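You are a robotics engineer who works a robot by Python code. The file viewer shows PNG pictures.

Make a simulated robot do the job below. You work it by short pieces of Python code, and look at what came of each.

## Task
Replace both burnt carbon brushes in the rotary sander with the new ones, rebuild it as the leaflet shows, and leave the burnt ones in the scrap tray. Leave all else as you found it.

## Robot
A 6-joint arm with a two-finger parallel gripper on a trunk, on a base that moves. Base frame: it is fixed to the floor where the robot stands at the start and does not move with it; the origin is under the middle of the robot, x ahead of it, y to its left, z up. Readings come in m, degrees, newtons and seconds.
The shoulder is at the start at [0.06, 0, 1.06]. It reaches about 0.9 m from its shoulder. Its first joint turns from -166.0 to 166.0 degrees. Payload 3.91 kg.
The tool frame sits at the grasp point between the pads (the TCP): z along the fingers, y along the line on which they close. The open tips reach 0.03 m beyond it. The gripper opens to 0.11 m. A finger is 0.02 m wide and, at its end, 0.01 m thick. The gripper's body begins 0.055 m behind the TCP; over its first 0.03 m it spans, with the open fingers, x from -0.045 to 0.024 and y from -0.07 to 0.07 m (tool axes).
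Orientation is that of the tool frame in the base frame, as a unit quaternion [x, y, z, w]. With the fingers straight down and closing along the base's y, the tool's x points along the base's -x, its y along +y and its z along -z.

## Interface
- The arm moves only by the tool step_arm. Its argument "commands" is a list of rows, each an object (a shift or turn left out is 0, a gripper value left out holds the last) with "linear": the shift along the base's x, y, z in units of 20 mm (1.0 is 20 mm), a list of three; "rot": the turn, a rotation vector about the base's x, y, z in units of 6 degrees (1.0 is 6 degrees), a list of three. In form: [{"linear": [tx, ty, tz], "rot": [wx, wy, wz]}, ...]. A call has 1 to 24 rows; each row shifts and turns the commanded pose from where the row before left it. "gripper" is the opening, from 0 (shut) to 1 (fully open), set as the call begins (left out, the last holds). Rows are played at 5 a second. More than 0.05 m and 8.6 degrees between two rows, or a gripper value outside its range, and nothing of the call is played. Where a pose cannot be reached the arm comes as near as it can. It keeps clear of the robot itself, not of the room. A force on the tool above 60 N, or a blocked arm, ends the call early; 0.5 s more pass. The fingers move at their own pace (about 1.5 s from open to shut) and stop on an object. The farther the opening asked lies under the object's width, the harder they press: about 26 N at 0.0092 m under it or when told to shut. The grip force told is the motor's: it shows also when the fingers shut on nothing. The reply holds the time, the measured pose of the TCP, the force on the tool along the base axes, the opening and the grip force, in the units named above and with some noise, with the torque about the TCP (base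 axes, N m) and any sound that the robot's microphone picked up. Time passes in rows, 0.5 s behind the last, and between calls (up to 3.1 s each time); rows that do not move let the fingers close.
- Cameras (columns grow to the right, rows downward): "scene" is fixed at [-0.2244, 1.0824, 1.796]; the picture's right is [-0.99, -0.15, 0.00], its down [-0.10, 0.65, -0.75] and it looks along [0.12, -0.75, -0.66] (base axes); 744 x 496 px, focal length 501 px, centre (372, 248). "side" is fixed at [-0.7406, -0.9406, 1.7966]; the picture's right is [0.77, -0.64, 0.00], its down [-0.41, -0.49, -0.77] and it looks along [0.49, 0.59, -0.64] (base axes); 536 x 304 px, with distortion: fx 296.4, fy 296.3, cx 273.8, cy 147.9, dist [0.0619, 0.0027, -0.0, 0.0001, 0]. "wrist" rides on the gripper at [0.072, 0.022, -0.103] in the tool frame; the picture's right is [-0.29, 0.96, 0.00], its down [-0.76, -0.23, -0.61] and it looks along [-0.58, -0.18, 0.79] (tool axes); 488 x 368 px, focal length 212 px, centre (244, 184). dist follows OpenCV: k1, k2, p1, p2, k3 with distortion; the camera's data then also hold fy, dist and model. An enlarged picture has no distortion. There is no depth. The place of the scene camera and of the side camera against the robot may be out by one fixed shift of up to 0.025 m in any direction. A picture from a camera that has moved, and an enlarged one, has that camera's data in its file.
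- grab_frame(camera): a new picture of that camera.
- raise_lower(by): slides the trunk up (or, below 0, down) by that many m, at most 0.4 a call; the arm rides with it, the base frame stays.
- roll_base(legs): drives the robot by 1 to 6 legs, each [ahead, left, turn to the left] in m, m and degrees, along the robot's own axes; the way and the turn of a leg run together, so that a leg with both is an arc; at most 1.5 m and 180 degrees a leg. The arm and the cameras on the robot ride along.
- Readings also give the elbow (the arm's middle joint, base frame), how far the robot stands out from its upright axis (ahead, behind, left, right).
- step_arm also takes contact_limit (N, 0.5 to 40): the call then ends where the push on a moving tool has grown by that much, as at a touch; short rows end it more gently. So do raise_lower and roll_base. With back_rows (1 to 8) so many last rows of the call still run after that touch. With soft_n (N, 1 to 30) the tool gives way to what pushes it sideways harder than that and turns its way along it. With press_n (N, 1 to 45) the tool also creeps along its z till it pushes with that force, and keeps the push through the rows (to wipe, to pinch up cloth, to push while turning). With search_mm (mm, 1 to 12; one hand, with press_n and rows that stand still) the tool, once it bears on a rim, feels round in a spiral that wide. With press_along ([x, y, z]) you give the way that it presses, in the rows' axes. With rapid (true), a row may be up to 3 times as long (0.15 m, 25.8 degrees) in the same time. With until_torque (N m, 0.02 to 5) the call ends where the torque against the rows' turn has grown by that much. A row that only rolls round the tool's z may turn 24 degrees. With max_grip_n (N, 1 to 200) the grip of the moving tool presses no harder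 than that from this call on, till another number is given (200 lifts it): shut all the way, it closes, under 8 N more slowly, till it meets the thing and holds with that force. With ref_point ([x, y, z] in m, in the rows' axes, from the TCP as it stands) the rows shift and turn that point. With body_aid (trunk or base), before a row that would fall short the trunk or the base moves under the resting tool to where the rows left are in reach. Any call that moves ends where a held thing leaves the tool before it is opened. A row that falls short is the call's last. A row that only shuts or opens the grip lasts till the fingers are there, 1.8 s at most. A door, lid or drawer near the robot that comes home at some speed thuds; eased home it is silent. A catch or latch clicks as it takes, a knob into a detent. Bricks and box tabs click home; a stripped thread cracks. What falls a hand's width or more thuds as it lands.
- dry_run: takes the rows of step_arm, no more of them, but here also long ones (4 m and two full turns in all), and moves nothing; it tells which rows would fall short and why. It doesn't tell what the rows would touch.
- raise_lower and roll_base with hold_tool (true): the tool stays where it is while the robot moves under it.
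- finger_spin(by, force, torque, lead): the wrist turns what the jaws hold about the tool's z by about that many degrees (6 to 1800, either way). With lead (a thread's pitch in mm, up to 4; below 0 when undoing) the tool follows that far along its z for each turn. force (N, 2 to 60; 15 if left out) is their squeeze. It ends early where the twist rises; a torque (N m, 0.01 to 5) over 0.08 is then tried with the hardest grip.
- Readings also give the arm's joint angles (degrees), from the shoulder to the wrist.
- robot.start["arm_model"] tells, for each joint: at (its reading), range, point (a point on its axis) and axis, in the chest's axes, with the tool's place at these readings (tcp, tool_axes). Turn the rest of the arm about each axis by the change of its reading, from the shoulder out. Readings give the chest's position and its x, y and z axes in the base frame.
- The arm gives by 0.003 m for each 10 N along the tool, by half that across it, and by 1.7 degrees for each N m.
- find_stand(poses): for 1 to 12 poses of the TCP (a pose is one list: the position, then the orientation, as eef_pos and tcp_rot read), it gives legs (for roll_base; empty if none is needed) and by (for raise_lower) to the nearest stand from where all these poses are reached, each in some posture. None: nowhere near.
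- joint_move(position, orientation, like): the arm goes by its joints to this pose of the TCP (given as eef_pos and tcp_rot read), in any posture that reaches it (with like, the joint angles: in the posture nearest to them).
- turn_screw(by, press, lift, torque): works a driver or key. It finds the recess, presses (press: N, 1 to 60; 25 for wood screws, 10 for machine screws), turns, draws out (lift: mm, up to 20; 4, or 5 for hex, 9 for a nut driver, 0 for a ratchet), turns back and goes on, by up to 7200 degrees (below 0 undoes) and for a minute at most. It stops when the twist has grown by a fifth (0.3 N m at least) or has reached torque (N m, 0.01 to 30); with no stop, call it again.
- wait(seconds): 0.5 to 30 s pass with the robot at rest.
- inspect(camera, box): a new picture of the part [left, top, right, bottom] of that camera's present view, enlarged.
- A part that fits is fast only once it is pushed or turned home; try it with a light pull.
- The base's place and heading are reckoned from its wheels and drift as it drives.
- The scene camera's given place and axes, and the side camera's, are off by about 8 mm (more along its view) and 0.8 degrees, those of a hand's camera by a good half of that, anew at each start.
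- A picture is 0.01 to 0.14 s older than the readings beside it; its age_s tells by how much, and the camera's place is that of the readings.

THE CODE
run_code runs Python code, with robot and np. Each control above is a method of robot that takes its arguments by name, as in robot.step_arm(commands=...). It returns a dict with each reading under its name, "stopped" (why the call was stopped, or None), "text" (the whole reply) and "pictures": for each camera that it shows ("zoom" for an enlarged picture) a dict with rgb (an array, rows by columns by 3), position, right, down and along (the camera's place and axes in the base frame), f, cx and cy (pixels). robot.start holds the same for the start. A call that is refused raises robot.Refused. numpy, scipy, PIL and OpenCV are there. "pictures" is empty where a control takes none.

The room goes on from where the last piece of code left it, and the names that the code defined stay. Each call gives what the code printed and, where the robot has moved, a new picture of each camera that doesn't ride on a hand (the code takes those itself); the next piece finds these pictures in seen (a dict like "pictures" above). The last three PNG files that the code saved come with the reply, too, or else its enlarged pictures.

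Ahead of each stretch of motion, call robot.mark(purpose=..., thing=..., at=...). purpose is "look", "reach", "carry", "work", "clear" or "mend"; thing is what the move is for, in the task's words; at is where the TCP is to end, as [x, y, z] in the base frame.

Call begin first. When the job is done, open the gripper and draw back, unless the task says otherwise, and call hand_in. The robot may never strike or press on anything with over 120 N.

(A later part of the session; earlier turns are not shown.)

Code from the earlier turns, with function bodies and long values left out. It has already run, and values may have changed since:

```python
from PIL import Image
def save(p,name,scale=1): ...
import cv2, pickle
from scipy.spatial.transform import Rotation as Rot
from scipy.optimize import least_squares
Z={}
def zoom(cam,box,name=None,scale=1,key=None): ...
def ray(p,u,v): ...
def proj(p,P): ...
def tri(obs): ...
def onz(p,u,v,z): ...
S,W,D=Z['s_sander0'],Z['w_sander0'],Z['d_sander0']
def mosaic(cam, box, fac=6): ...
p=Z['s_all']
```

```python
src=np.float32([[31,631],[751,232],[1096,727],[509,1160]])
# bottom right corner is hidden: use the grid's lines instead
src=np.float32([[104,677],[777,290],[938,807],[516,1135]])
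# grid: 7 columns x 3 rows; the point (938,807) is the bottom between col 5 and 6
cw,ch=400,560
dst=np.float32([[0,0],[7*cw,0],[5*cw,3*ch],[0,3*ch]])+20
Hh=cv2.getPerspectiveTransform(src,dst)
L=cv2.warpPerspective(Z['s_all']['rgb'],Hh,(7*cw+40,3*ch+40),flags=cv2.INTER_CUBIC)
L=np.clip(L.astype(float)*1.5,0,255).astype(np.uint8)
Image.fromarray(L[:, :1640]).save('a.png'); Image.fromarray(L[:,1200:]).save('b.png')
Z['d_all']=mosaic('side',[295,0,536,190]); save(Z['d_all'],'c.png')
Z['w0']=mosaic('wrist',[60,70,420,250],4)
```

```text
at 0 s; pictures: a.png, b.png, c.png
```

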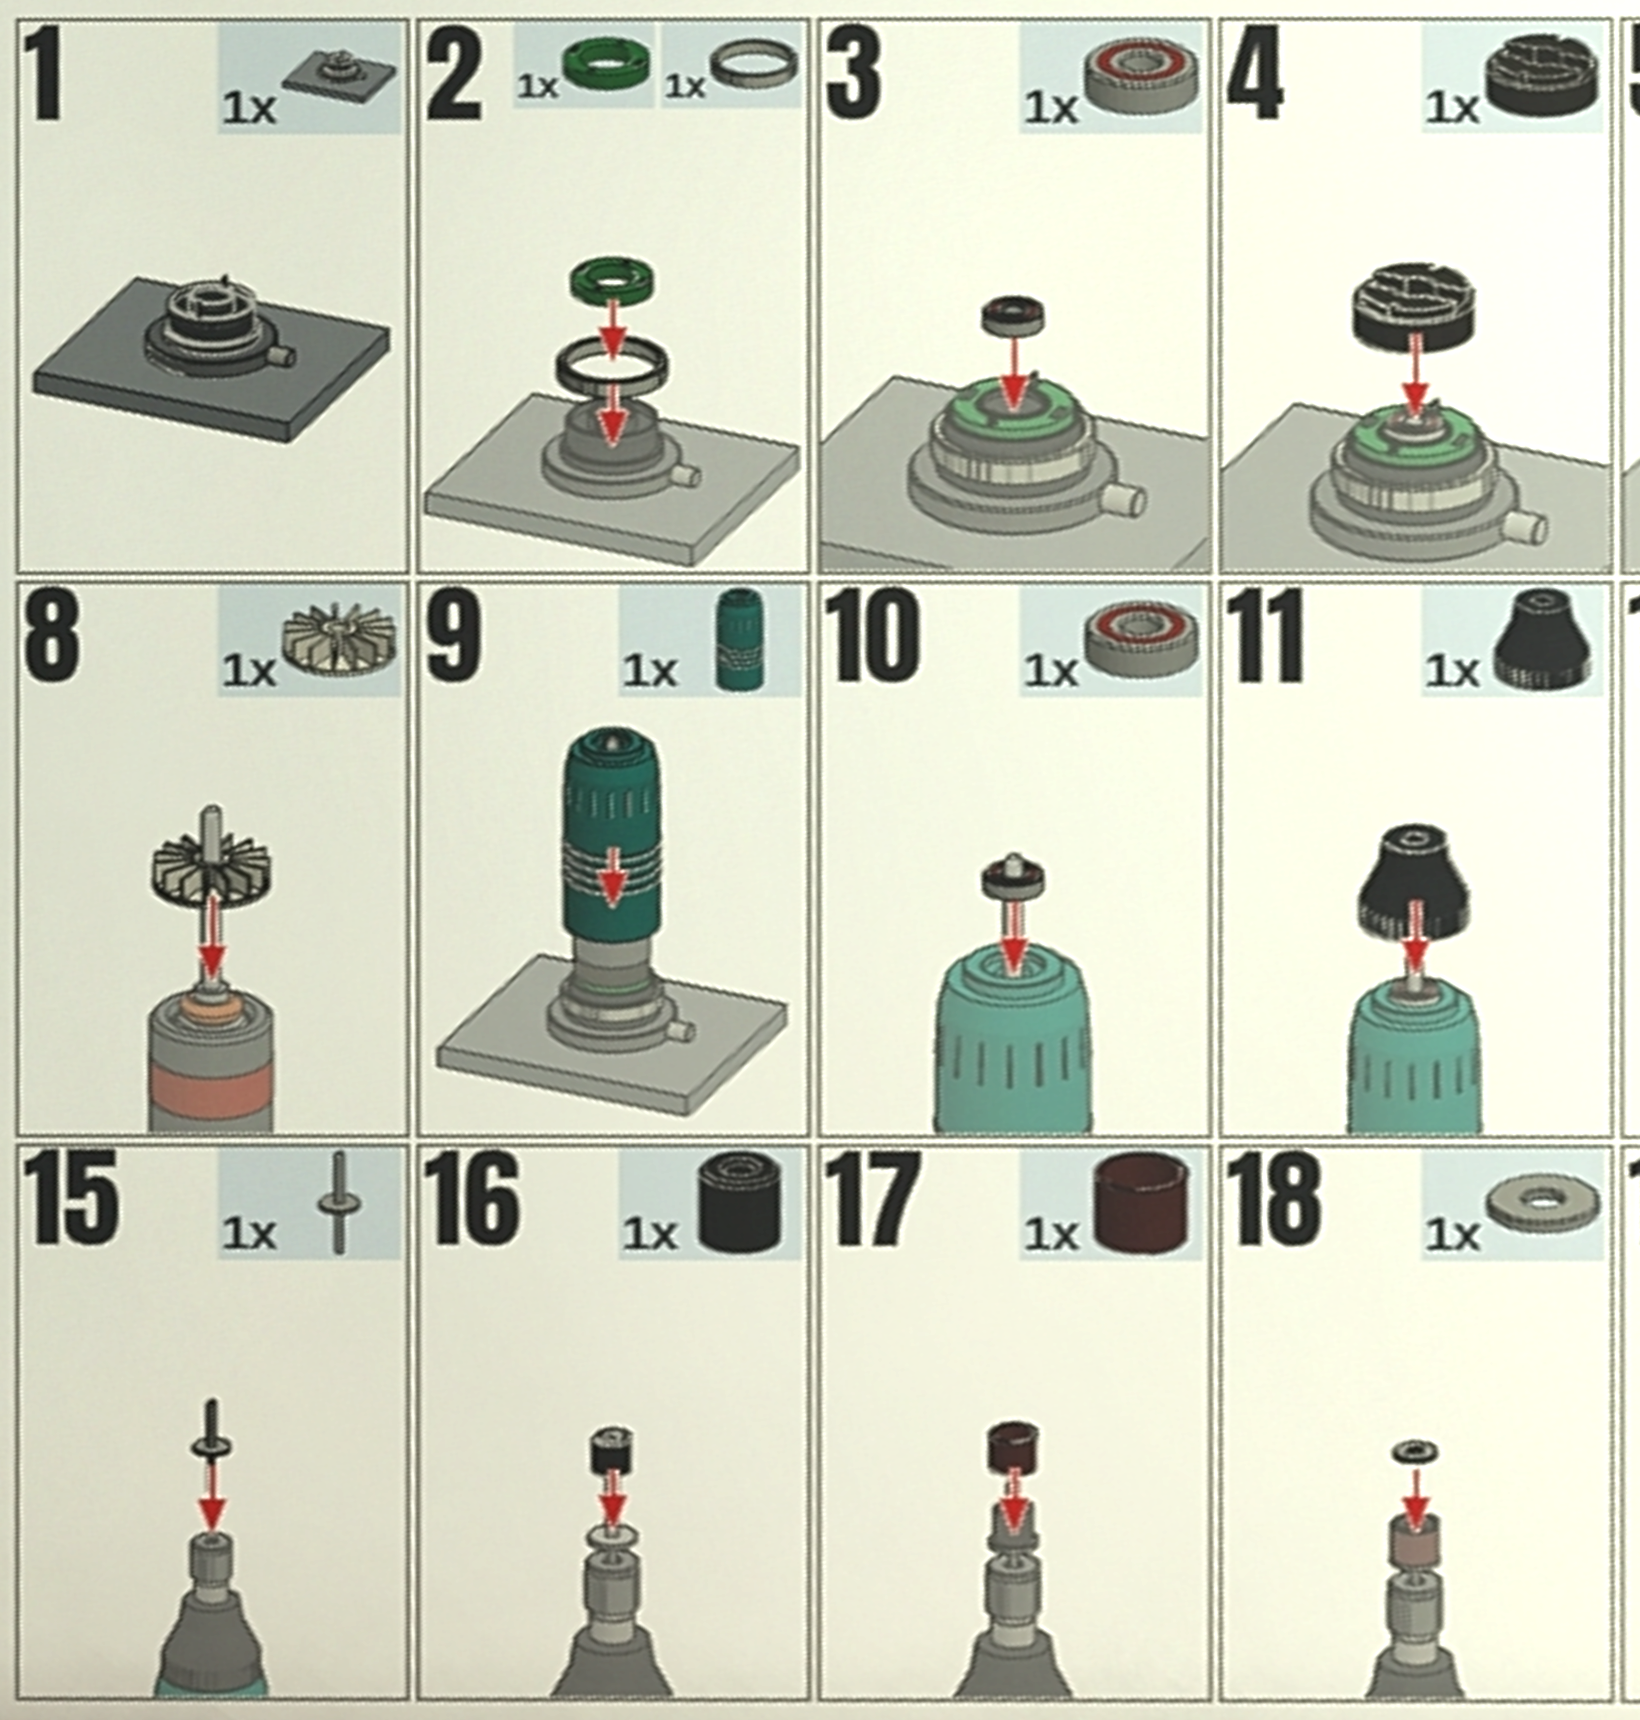

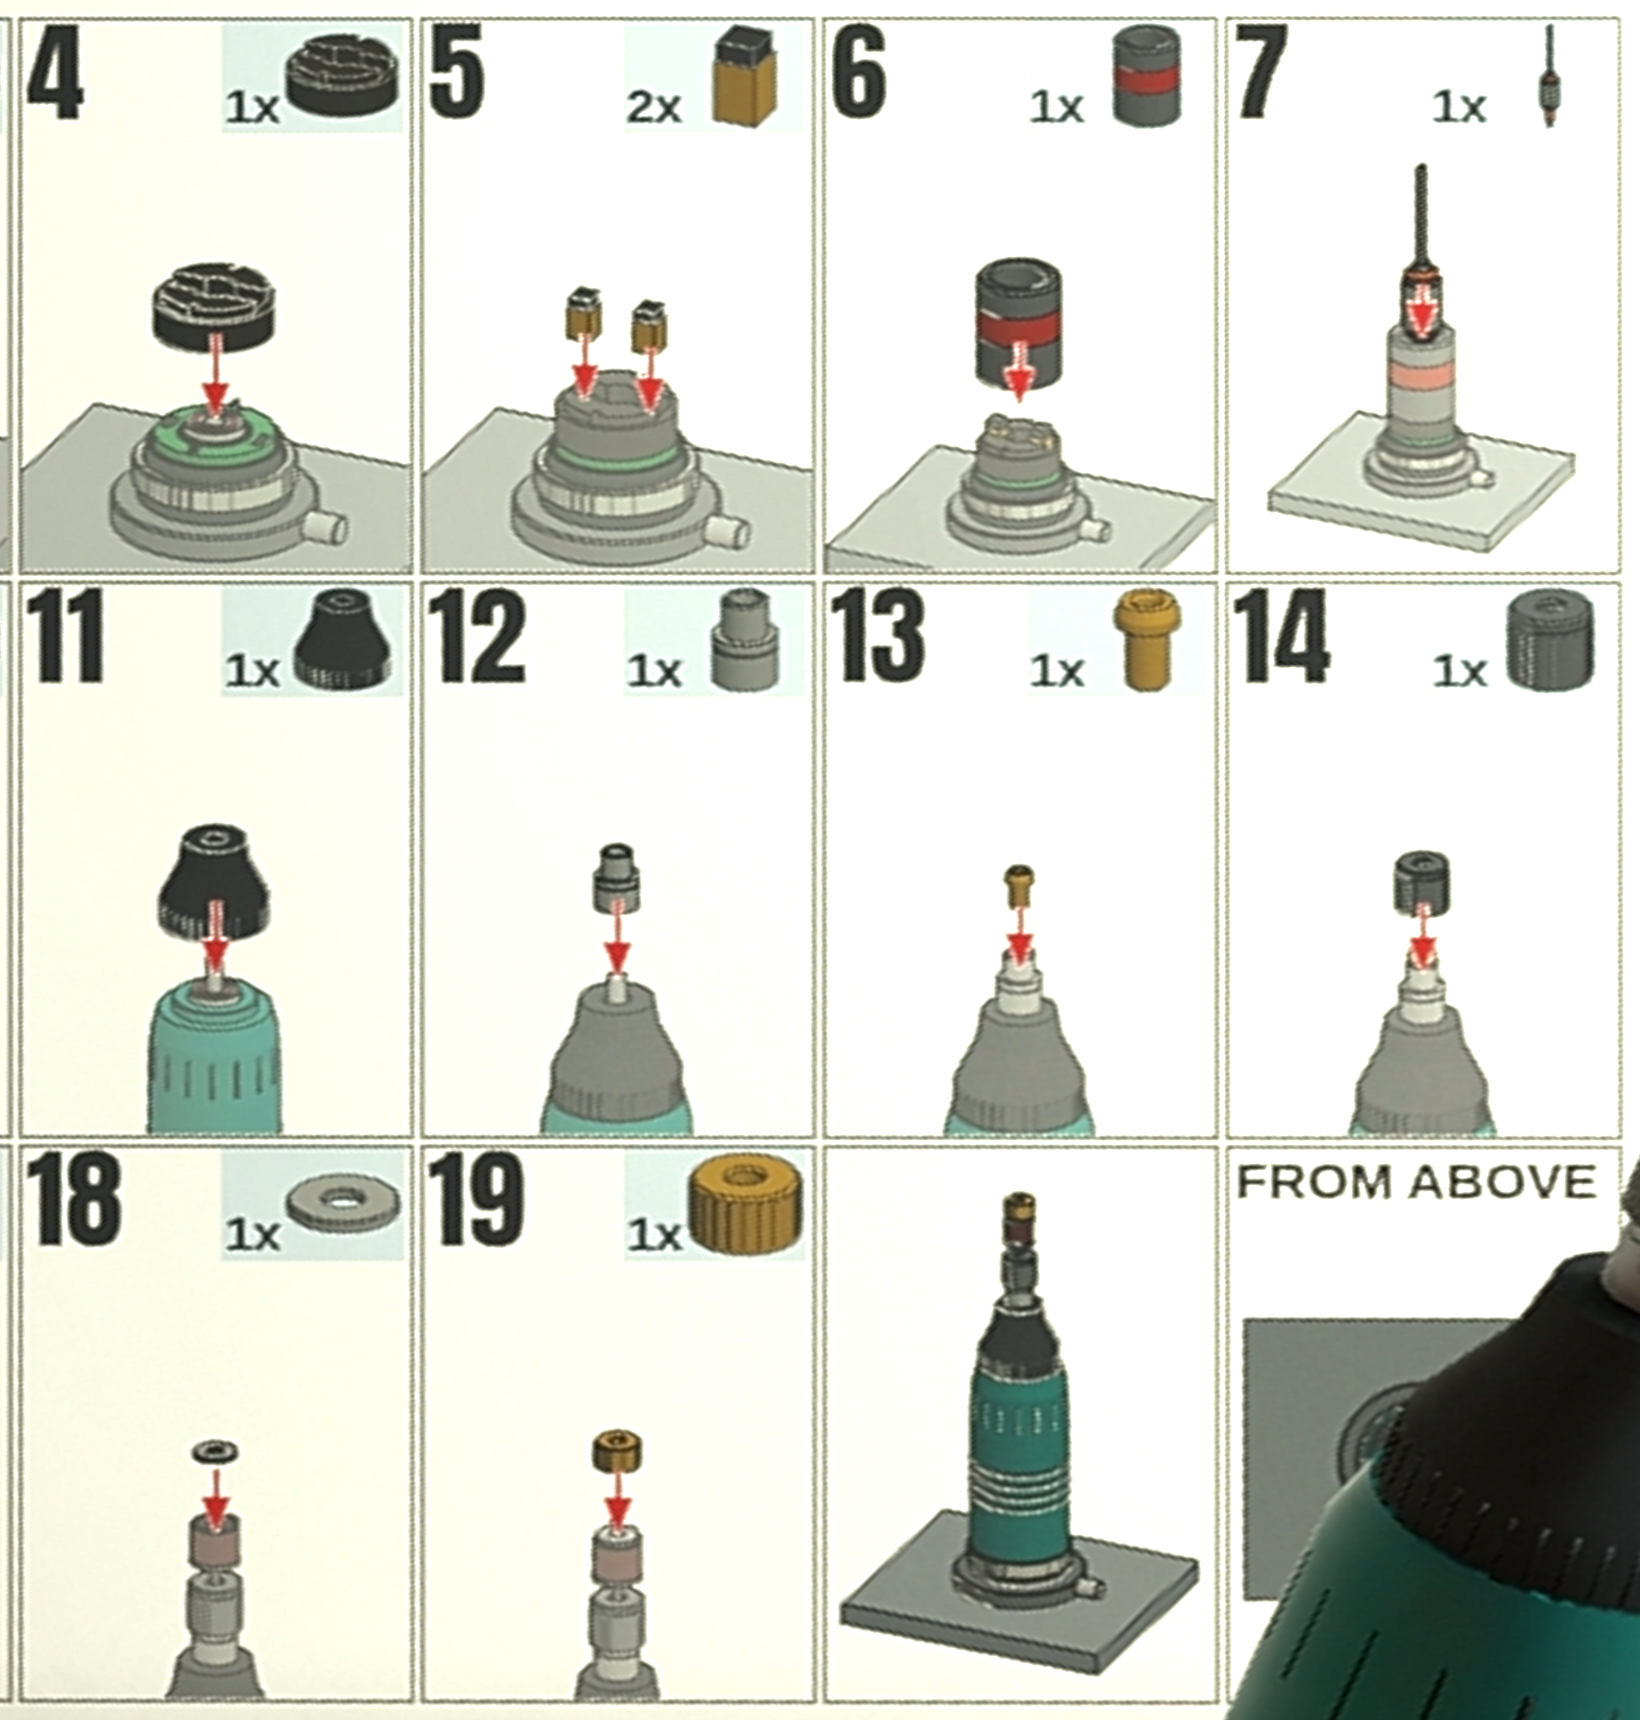

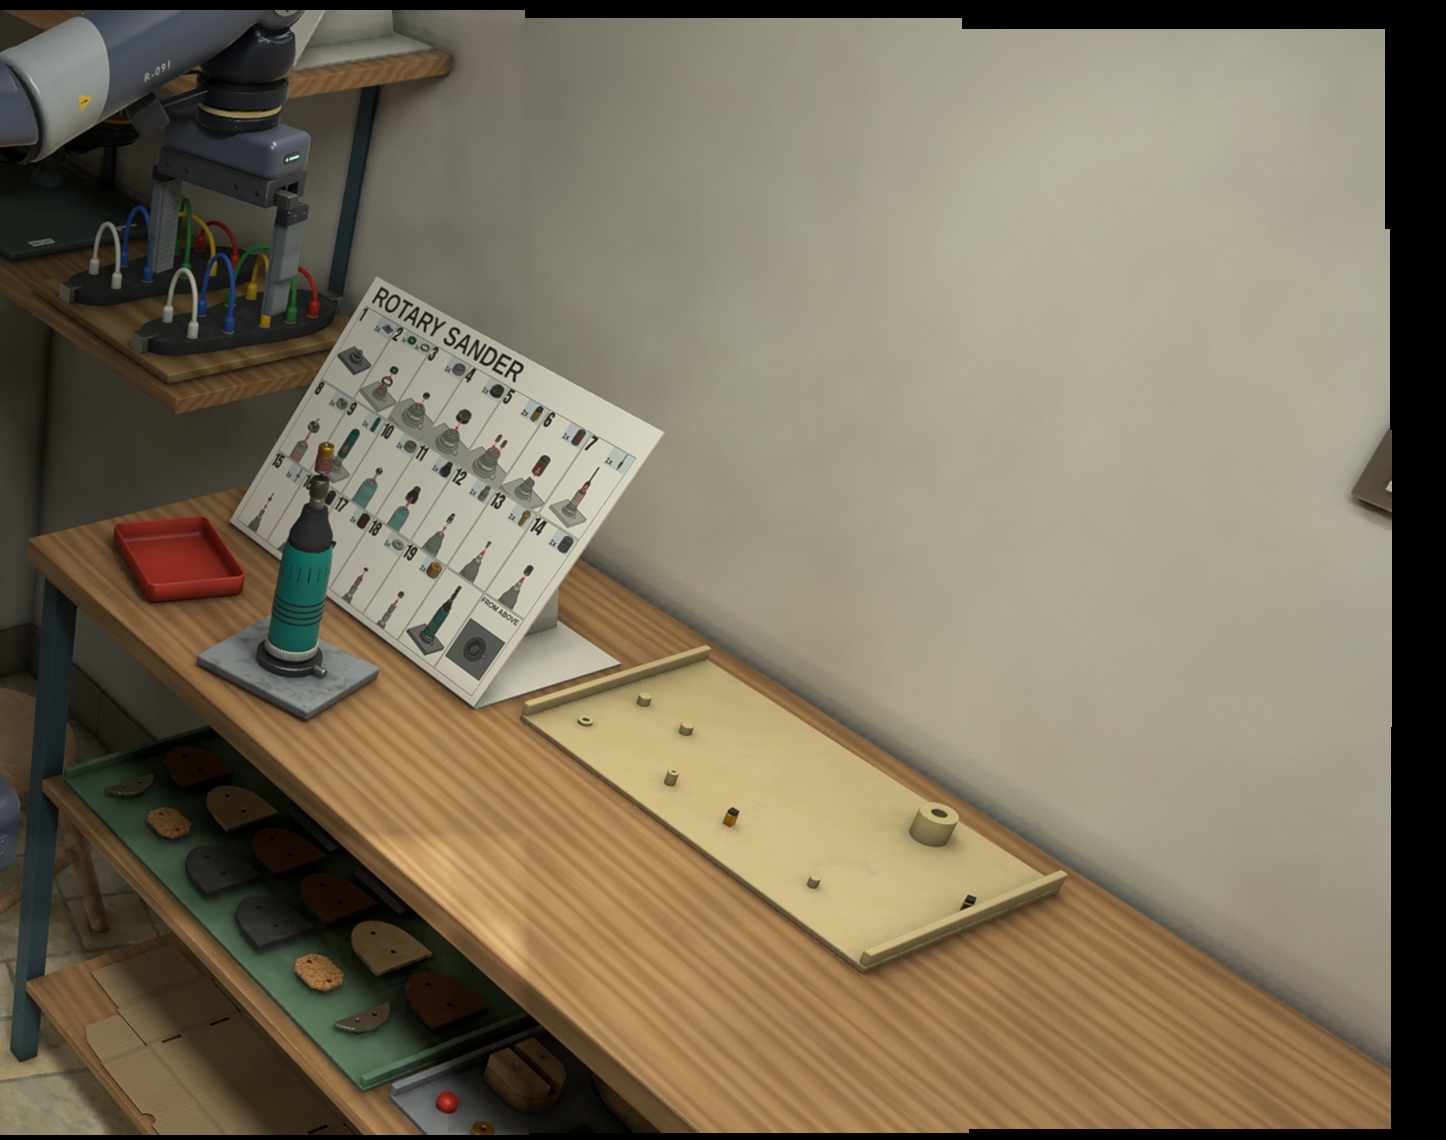

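```python
save(Z['w0'],'a.png')
Z['s_grip']=mosaic('scene',[140,0,264,120]); save(Z['s_grip'],'b.png',2)
def crop(p,box,name,s=3,gain=1.0,grid=50,marks=None):
    l,t,r,b=[int(v) for v in box]
    H_,W_=p['rgb'].shape[:2]
    l=max(l,0);t=max(t,0);r=min(r,W_);b=min(b,H_)
    im=p['rgb'][t:b,l:r].astype(np.float32)
    if gain!=1.0: im=255*(im/255)**(1/gain)
    im=cv2.resize(np.clip(im,0,255).astype(np.uint8),None,fx=s,fy=s,interpolation=cv2.INTER_CUBIC)
    if grid:
        for x in range((l//grid+1)*grid,r,grid):
            X=int((x-l)*s); cv2.line(im,(X,0),(X,10),(255,255,0),1); cv2.putText(im,str(x),(X+2,22),0,0.45,(255,255,0),1)
        for y in range((t//grid+1)*grid,b,grid):
            Y=int((y-t)*s); cv2.line(im,(0,Y),(10,Y),(255,255,0),1); cv2.putText(im,str(y),(12,Y+4),0,0.45,(255,255,0),1)
    if marks is not None:
        for (u,v) in marks:
            cv2.circle(im,(int(round((u-l)*s*16-8)),int(round((v-t)*s*16-8))),20,(255,0,255),-1,cv2.LINE_AA,4)
    if name: Image.fromarray(im).save(name)
    return im
crop(Z['d_all'],[120,60,360,340],'c.png',4,1.4)
```

```text
at 0 s; pictures: a.png, b.png, c.png
```

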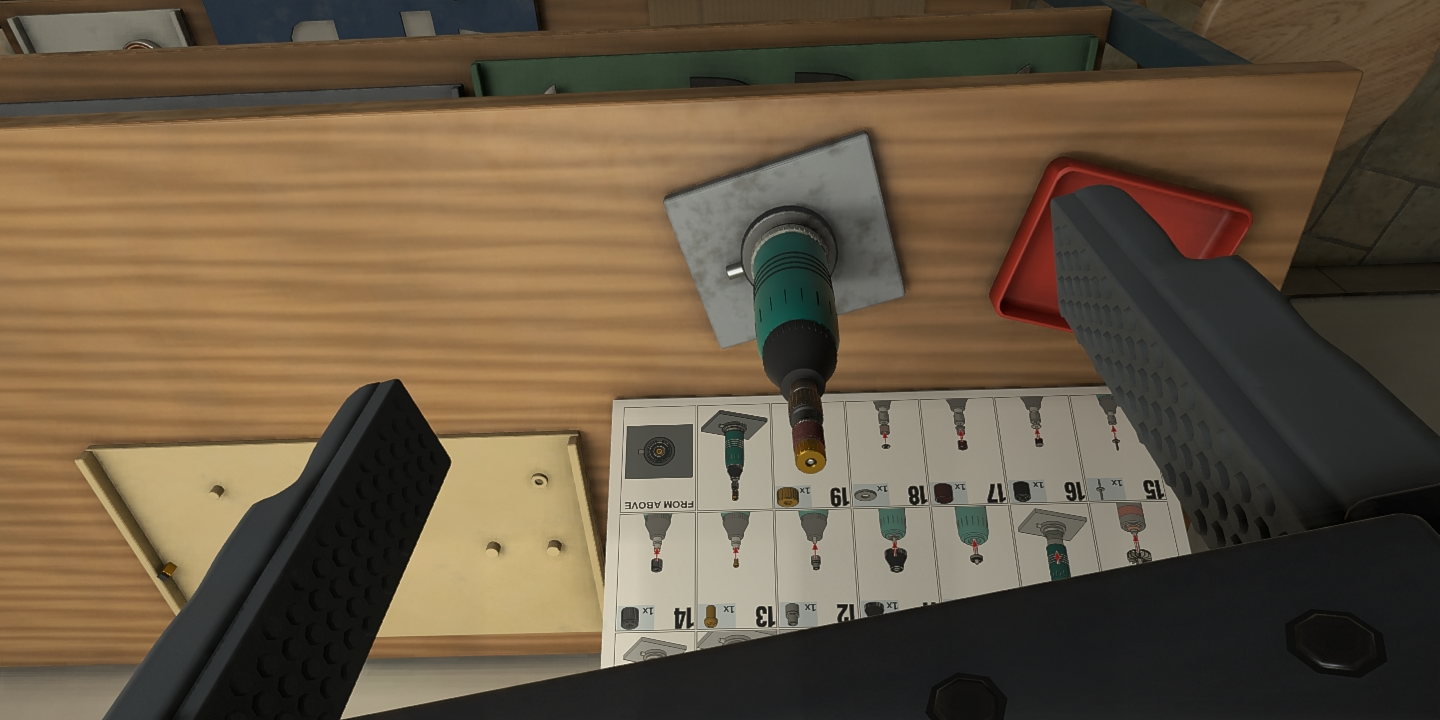

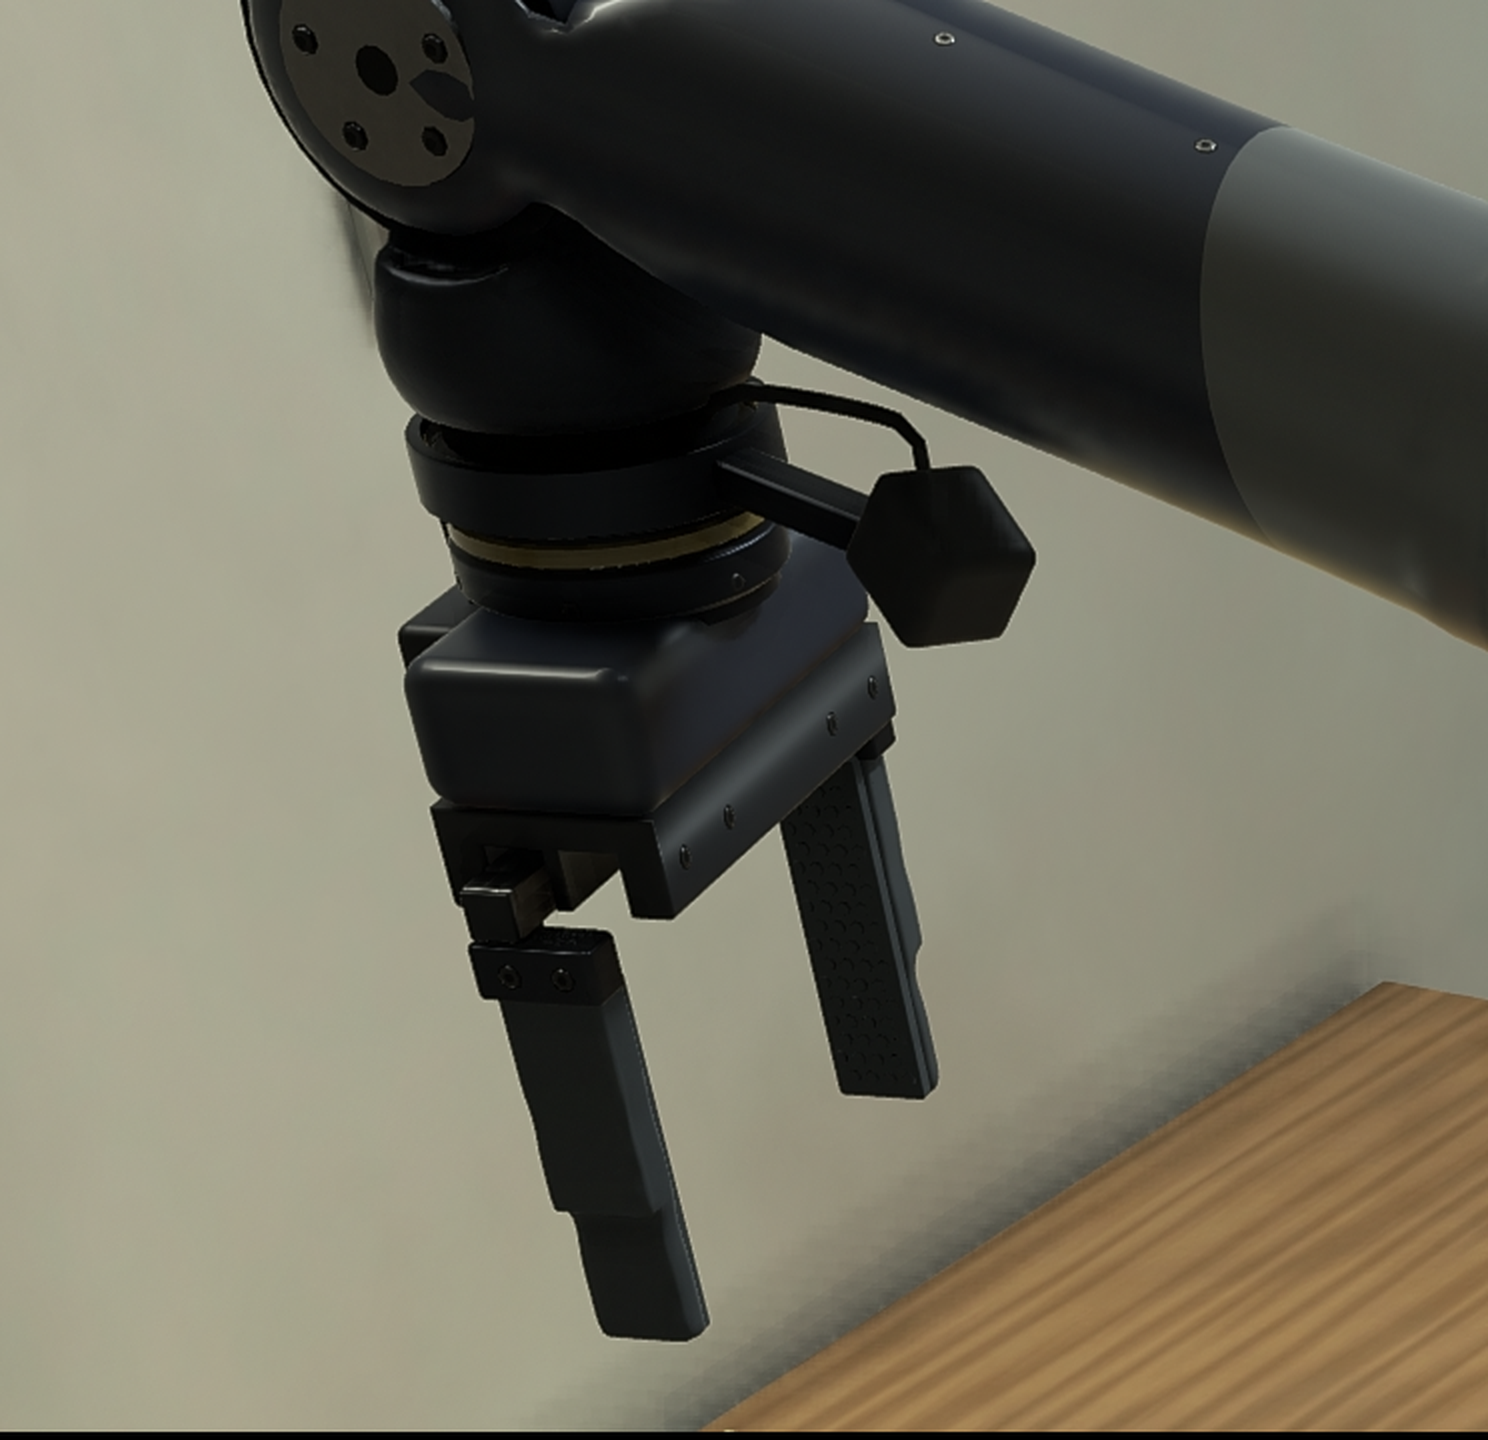

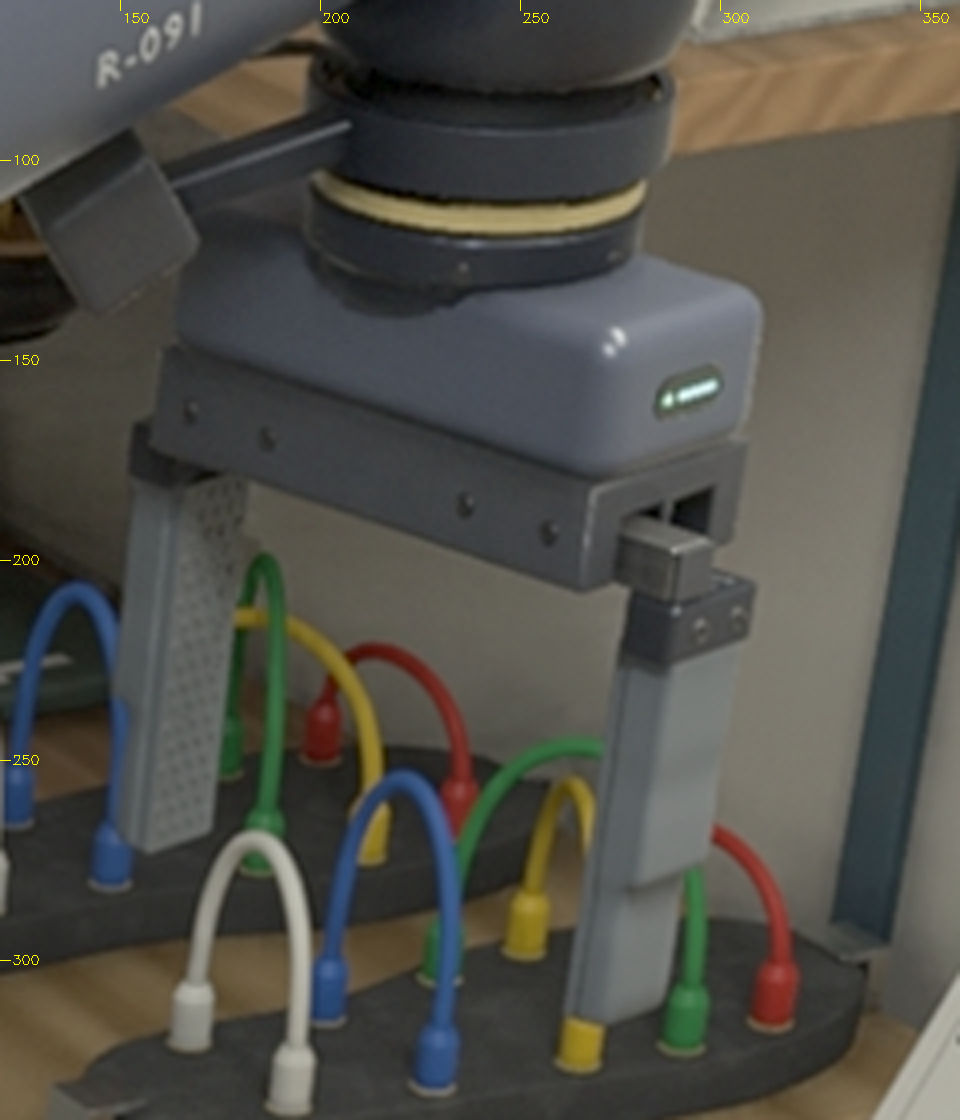

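```python
def RT(r): return Rot.from_quat(r['tcp_rot']).as_matrix(), np.array(r['eef_pos'])
R0,T0=RT(robot.start)
def adj(p,x):
    R=Rot.from_rotvec(x[3:6]).as_matrix(); q=dict(p)
    q['position']=p['position']+x[:3]
    M=np.stack([p['right'],p['down'],p['along']],1); U,_,Vt=np.linalg.svd(M); M=R@U@Vt
    q['right'],q['down'],q['along']=M.T
    return q
pts={'nut':dict(s=(985,487),d=(327,445),w=(810.5,461.5)),
'A':dict(s=(1264,811),d=(306,712),w=(665,200)),'B':dict(s=(1164,969),d=(198,659),w=(867,134)),'C':dict(s=(944,954),w=(904,292)),'D':dict(d=(377,673),w=(722,347)),
'TL':dict(s=(31,631),d=(377,277)),'TR':dict(s=(751,232),d=(664,432)),'BL':dict(s=(509,1158),d=(231,521)),'BR':dict(d=(475,706),w=(613,400)),
'ring':dict(s=(1074,602),d=(585,719),w=(539,481)),'P2':dict(s=(1035.5,524),d=(686,726),w=(492.5,551)),'P1':dict(d=(644,696),w=(555,549)),
'mh':dict(s=(1189,499),d=(673,772)),'P3':dict(s=(1352,387),d=(814,878),w=(214.5,493)),'big':dict(s=(1158,322),d=(939,814)),
'b1':dict(s=(1257,444),d=(733,811)),'b2':dict(s=(1316,298),d=(970,898),w=(161,577)),'tc':dict(d=(30,541),w=(1362,72))}
fobs=[('g',(-.01,-.055,.03),(843/2,1093/2)),('g',(.01,-.055,.03),(922/2,1098/2)),('w',(.01,-.055,.03),(399,379)),('w',(-.01,-.055,.03),(451,461)),
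('w',(.01,.055,.03),(1051,199)),('w',(-.01,.055,.03),(1059,311)),('d',(.01,.055,.03),(120+146/4,60+853/4)),('d',(-.01,.055,.03),(120+212/4,60+832/4))]
names=list(pts)
def cams(x): return dict(s=adj(Z['s_all'],x[:6]),g=adj(Z['s_grip'],x[:6]),d=adj(Z['d_all'],x[6:12]),w=adj(Z['w0'],x[12:18]))
c0=cams(np.zeros(18))
X0=np.array([tri([(c0[k],*v) for k,v in pts[n].items()])[0] for n in names])
def res(x):
    c=cams(x); X=x[18:].reshape(-1,3); r=[]
    for i,n in enumerate(names):
        for k,v in pts[n].items(): r+=list((proj(c[k],X[i])-v)/1.0)
    for k,P,v in fobs: r+=list((proj(c[k],T0+R0@np.array(P))-v)/(3 if k=='w' else 1.5))
    r+=list(x[0:3]/.015)+list(x[3:6]/.012)+list(x[6:9]/.015)+list(x[9:12]/.012)+list(x[12:15]/.004)+list(x[15:18]/.007)
    I=names.index
    zs=X[[I(n) for n in 'ABCD'],2]; r+=list((zs-zs.mean())/.0005)
    r+=[(X[I('b1'),2]-X[I('b2'),2])/.0005,(X[I('TL'),2]-X[I('TR'),2])/.0005,(X[I('BL'),2]-X[I('BR'),2])/.0005]
    r+=list((X[[I(n) for n in 'ABCD'],:2].mean(0)-X[I('nut'),:2])/.001)
    return np.array(r)
sol=least_squares(res,np.r_[np.zeros(18),X0.ravel()])
print(sol.x[:18].reshape(3,6),np.abs(sol.fun).max(),sol.cost)
PX={n:sol.x[18:].reshape(-1,3)[i] for i,n in enumerate(names)}
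for n in names: print(n,PX[n])
C0=cams(sol.x)
print(np.round(sol.fun,1))
```

```text
[[-0.0001 -0.0053  0.0051 -0.0013 -0.0081  0.0078]
 [ 0.0029 -0.0091  0.0016  0.0026 -0.0049 -0.0056]
 [ 0.0033  0.0022 -0.0078 -0.004  -0.0052  0.0022]] 2.3447862085267843 22.721061206469898
nut [ 0.5685 -0.0606  1.0683]
A [ 0.5122 -0.1295  0.8325]
B [0.5084 0.0057 0.8322]
C [0.6252 0.0103 0.8319]
D [ 0.6286 -0.1267  0.8318]
TL [0.9052 0.1428 1.0855]
TR [ 0.7975 -0.2615  1.0854]
BL [0.7613 0.1808 0.8274]
BR [ 0.6538 -0.2237  0.8275]
ring [ 0.708  -0.3101  0.8328]
P2 [ 0.7659 -0.3814  0.8377]
P1 [ 0.7799 -0.3278  0.838 ]
mh [ 0.6806 -0.4164  0.8424]
P3 [ 0.6392 -0.5745  0.8371]
big [ 0.7845 -0.608   0.8551]
b1 [ 0.6644 -0.4836  0.8445]
b2 [ 0.7038 -0.6754  0.8447]
tc [0.5639 0.3056 0.8198]
[-0.2 -0.5 -0.3  1.   0.5  0.  -0.3  0.4  0.3  1.3 -0.  -0.2 -0.2  0.9  0.3 -1.4 -1.2 -0.4  1.  -0.2  1.1  1.3  1.5 -2.3 -0.3 -1.5  0.   0.1  0.1
  0.2  0.1 -0.   0.  -0.3 -0.2 -0.2 -0.4  0.4 -0.7  0.5 -0.1  0.7 -0.  -0.7 -0.2  0.9  0.7 -0.   0.1  0.1  0.1 -0.2 -0.  -0.  -0.5  0.4 -0.1  0.6
 -0.  -0.1 -0.1  0.1 -0.3  0.1 -0.4  0.4 -0.4  0.3  0.3  0.5  0.4 -0.6 -0.1 -0.6 -0.4 -0.1 -0.2  0.2  0.4  0.1  0.1 -0.7 -0.3 -0.1 -0.1  0.1 -1.3
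 -0.1  1.3  0.1 -0.2 -0.7  1.1  1.  -0.5 -0.5 -0.2  0.3  0.   0.  -0.  -0.3 -0.  -0.4  0.3 -0.1 -0.7  0.6  0.2 -0.6  0.1  0.2 -0.4 -0.5  0.8  0.6
 -1.9 -0.6 -0.7  0.3  0.8  0.2 -0.4 -0.6 -0.4  0.2 -0.1  0.1  0.5]
at 0 s; pictures: none, as the robot has not moved
```

```python
Z['s_low']=mosaic('scene',[40,170,380,496],3); save(Z['s_low'],'a.png')
Z['d_low']=mosaic('side',[210,130,500,304],4); save(Z['d_low'],'b.png')
for u,v in [(1362,72),(700,98),(0,128)]: print('edge',onz(C0['w'],u,v,0.82))
for nm,(u,v) in dict(t1=(833,1006),t2=(950,1085),t3=(700,1240),t4=(577,1150)).items(): print(nm,onz(C0['s'],u,v,0.845))
P=[]
for i in range(6):
    r=robot.grab_frame(camera='wrist'); P.append(r['pictures']['wrist']['position'])
print(r.keys()); print(np.array(P))
```

```text
edge [0.5638 0.3055 0.82  ]
edge [ 0.4611 -0.0888  0.82  ]
edge [ 0.3493 -0.5245  0.82  ]
t1 [0.649  0.0714 0.845 ]
t2 [0.5634 0.1174 0.845 ]
t3 [0.6251 0.2336 0.845 ]
t4 [0.7149 0.1871 0.845 ]
dict_keys(['stopped', 'text', 'taken', 'pictures'])
[[ 0.3231 -0.0252  1.3857]
 [ 0.3231 -0.0252  1.3857]
 [ 0.3231 -0.0252  1.3857]
 [ 0.3231 -0.0252  1.3857]
 [ 0.3231 -0.0252  1.3857]
 [ 0.3231 -0.0252  1.3857]]
at 0 s; pictures: a.png, b.png
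```

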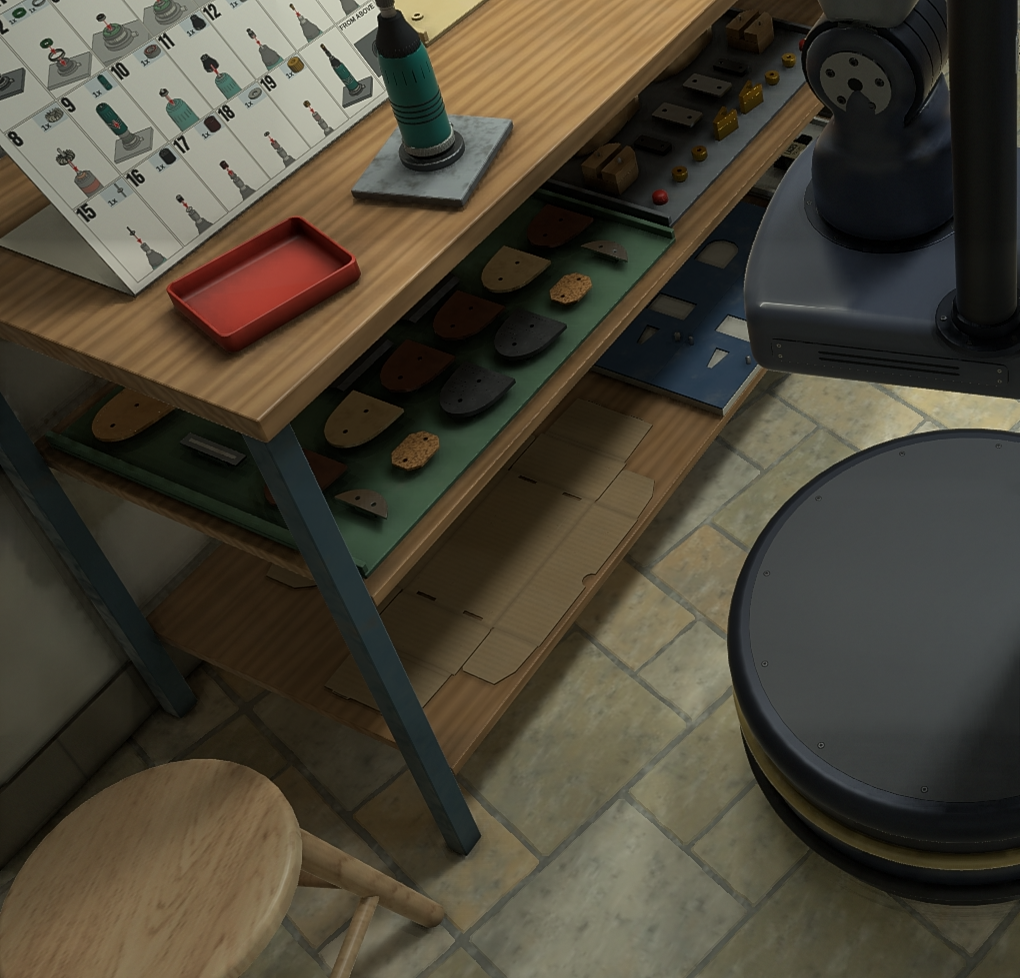

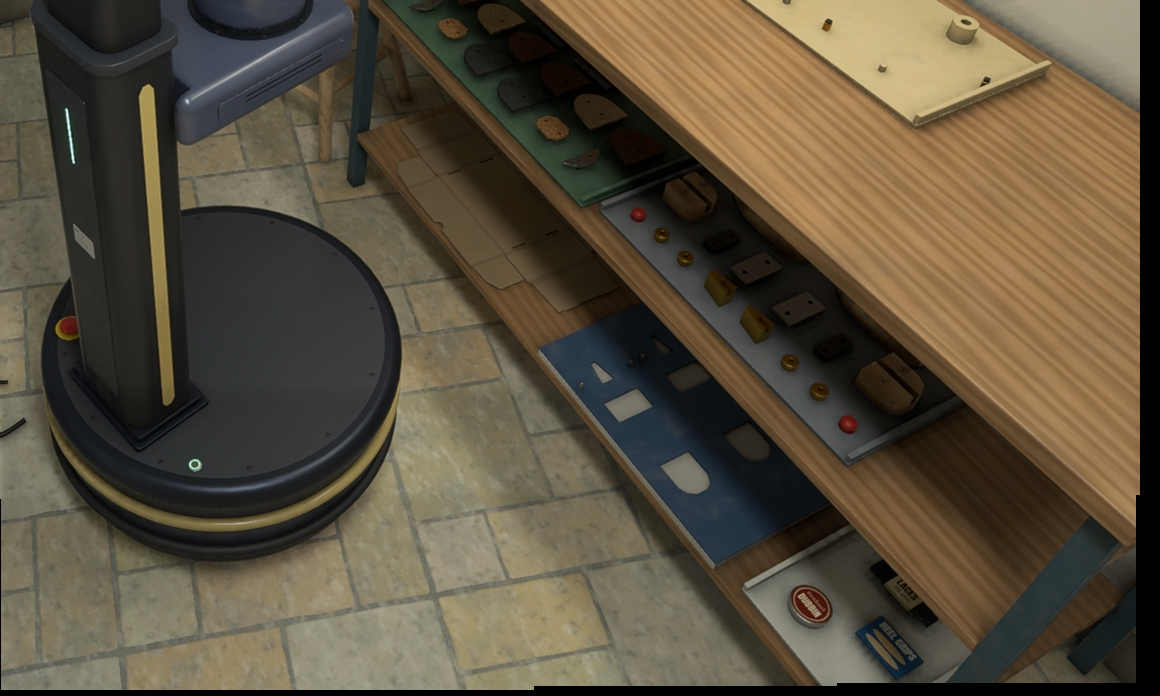

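```python
sl=adj(Z['s_low'],sol.x[:6]); dl=adj(Z['d_low'],sol.x[6:12])
N=np.array([0.969,-0.2485,0]); Sv=np.array([-0.2485,-0.969,0])
for nm,o in dict(blue=[(sl,723,412),(dl,538,351)],green=[(sl,676,240),(dl,582,205)],leg=[(sl,466,854),(dl,352,186)]).items():
    X,e=tri(o); print(nm,X,e,X@N,X@Sv)
X=onz(sl,466,854,0); print(X,X@N)
print(np.array([0.5638,0.3055,0])@N,np.array([0.3493,-0.5245,0])@N)
for u,v in[(470,760),(620,570),(740,415)]:
    X=onz(sl,u,v,0.17); print(X,X@N)
def quat(yaw=0,tilt=0):
    # yaw about vertical from default (closing along y); tilt>0 leans the fingers forward (away from the camera's side)
    return (Rot.from_euler('z',yaw,degrees=True)*Rot.from_euler('y',-tilt,degrees=True)*Rot.from_quat([0,1,0,0]))
print(quat(0,20).as_matrix())
poses=[[0.5685,-0.0606,1.22,*quat().as_quat()],[0.5685,-0.0606,0.90,*quat(90).as_quat()],[0.7038,-0.6754,0.865,*quat().as_quat()],[0.61,0.11,0.88,*quat(90).as_quat()],[0.7845,-0.608,0.95,*quat(-20,25).as_quat()]]
print(robot.find_stand(poses=[[float(v) for v in p] for p in poses])['text'])
```

```text
blue [ 0.4206 -0.3204  0.177 ] [0.7, 0.7] 0.48721666105705735 0.2058926346797123
green [ 0.4424 -0.3196  0.5087] [2.8, 2.8] 0.5081420469076264 0.19978857990199966
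leg [ 0.5898  0.2868 -0.008 ] [0.3, 0.3] 0.5002821412126379 -0.42447429052485597
[ 0.5865  0.2902 -0.    ] 0.49618965234734397
0.47040545 0.46880995
[0.5543 0.255  0.17  ] 0.47373335976359426
[ 0.4738 -0.0342  0.17  ] 0.4676252041690295
[ 0.3964 -0.3241  0.17  ] 0.4646674706603617
[[-0.9397  0.      0.342 ]
 [ 0.      1.      0.    ]
 [-0.342   0.     -0.9397]]
legs: None
by: None
at 0 s; pictures: scene, side
```

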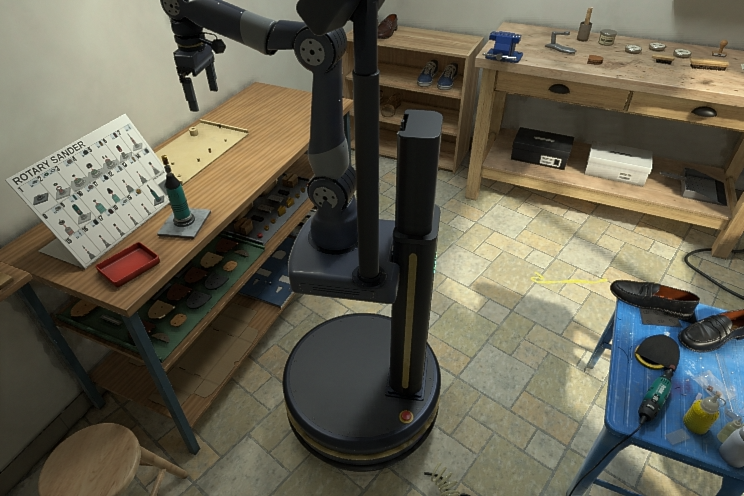

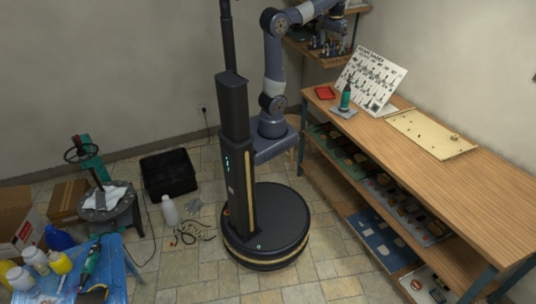

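```python
def dry(P,Q,frm=None):
    R,T=RT(frm or robot.start)
    rv=(Q*Rot.from_matrix(R).inv()).as_rotvec(degrees=True)
    r=robot.dry_run(commands=[dict(linear=list((np.array(P)-T)/0.02),rot=list(rv/6))])
    return r['text']
B=np.array([0.071,-0.307,0])
for nm,P,Q in [('top',[0.5685,-0.0606,1.22],quat()),('brush',[0.5685,-0.0606,0.90],quat(90)),('b2',[0.7038,-0.6754,0.865],quat()),('b2up',[0.7038,-0.6754,0.92],quat()),('tray',[0.615,0.12,0.87],quat(90)),('big',[0.7845,-0.608,0.95],quat(-20,25)),('big0',[0.7845,-0.608,0.95],quat(-20,0)),('big15',[0.7845,-0.608,1.0],quat(-20,15))]:
    print(nm,np.linalg.norm((np.array(P)-B-[0.06,0,0])[:2]),dry(np.array(P)-B,Q))
```

```text
top 0.5021147378836833 every row is in reach
brush 0.5021147378836833 every row is in reach
b2 0.6810421426020565 every row is in reach
b2up 0.6810421426020565 every row is in reach
tray 0.6454339625399333 every row is in reach
big 0.7194881861434558 every row is in reach
big0 0.7194881861434558 would fall short: row 1 (row 1: joint 3 at its end (1 is at the shoulder); short by 0.041 m and 2.0 degrees; no clear posture reaches the last pose from here; it does with the base 0.1 m ahead and 0.0 to the left; it does with the tool turned by [-10.0, -28.0, 0.0] degrees about the base axes; with body_aid the robot looks for a place from which the rows are in reach)
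big15 0.7194881861434558 every row is in reach
at 0 s; pictures: scene, side
```

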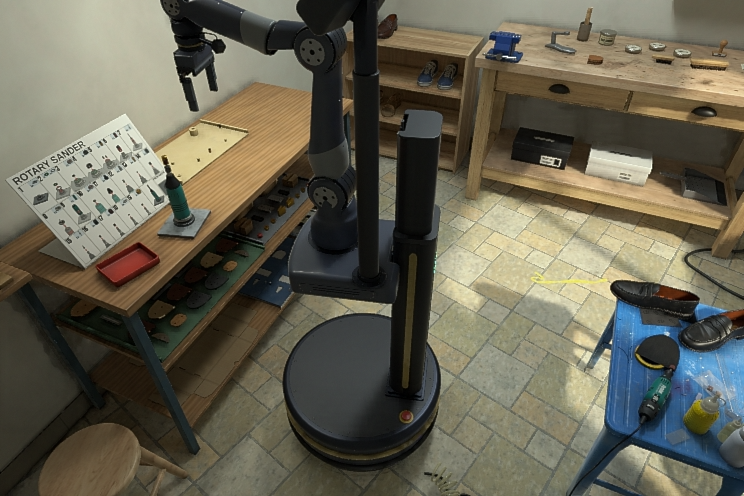

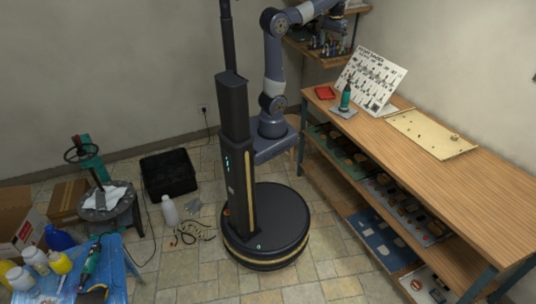

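```python
robot.mark(purpose='reach',thing='rotary sander and parts mat (one stand for the whole job)',at=[0.462,-0.377,1.284])
r=robot.roll_base(legs=[[0.067,-0.33,0]]); print(r['text'])
last=r
V={}
def wshot(key,box=[0,0,488,280],fac=4):
    p=mosaic('wrist',box,fac); p['R'],p['T']=RT(last); V[key]=p; return p
p=wshot('v1'); save(p,'a.png')
print(p['position'],R0.T@(Z['w0']['position']-T0), p['R'].T@(p['position']-p['T']))
```

```text
time: 2.3
eef_pos: [0.4597, -0.3777, 1.284]
tcp_rot: [0.008, 1.0, 0.0, 0.0]
ft_force: [-0.4, 0.7, -0.4]
ft_torque: [-0.03, 0.01, -0.04]
width: 0.11
grasp_force: 0.1
joint angles: [8.0, 5.7, 0.0, 68.2, 0.0, 106.1, -8.0]
elbow: [0.131, -0.3291, 1.425]
trunk travel left (down, up): [-0.5, 0.09]
robot x, y, heading: [0.0633, -0.326, -1.0]
stands out: [0.44, 0.296, 0.296, 0.296]
chest position: [0.0647, -0.3244, 1.0589]
chest axes: [[0.9999, -0.0169, -0.0002], [0.0169, 0.9999, -0.0006], [0.0002, 0.0006, 1.0]]
[ 0.3859 -0.3548  1.3871] [ 0.0719  0.0215 -0.1021] [ 0.0742  0.0217 -0.1031]
at 2 s; pictures: scene, side, a.png
```

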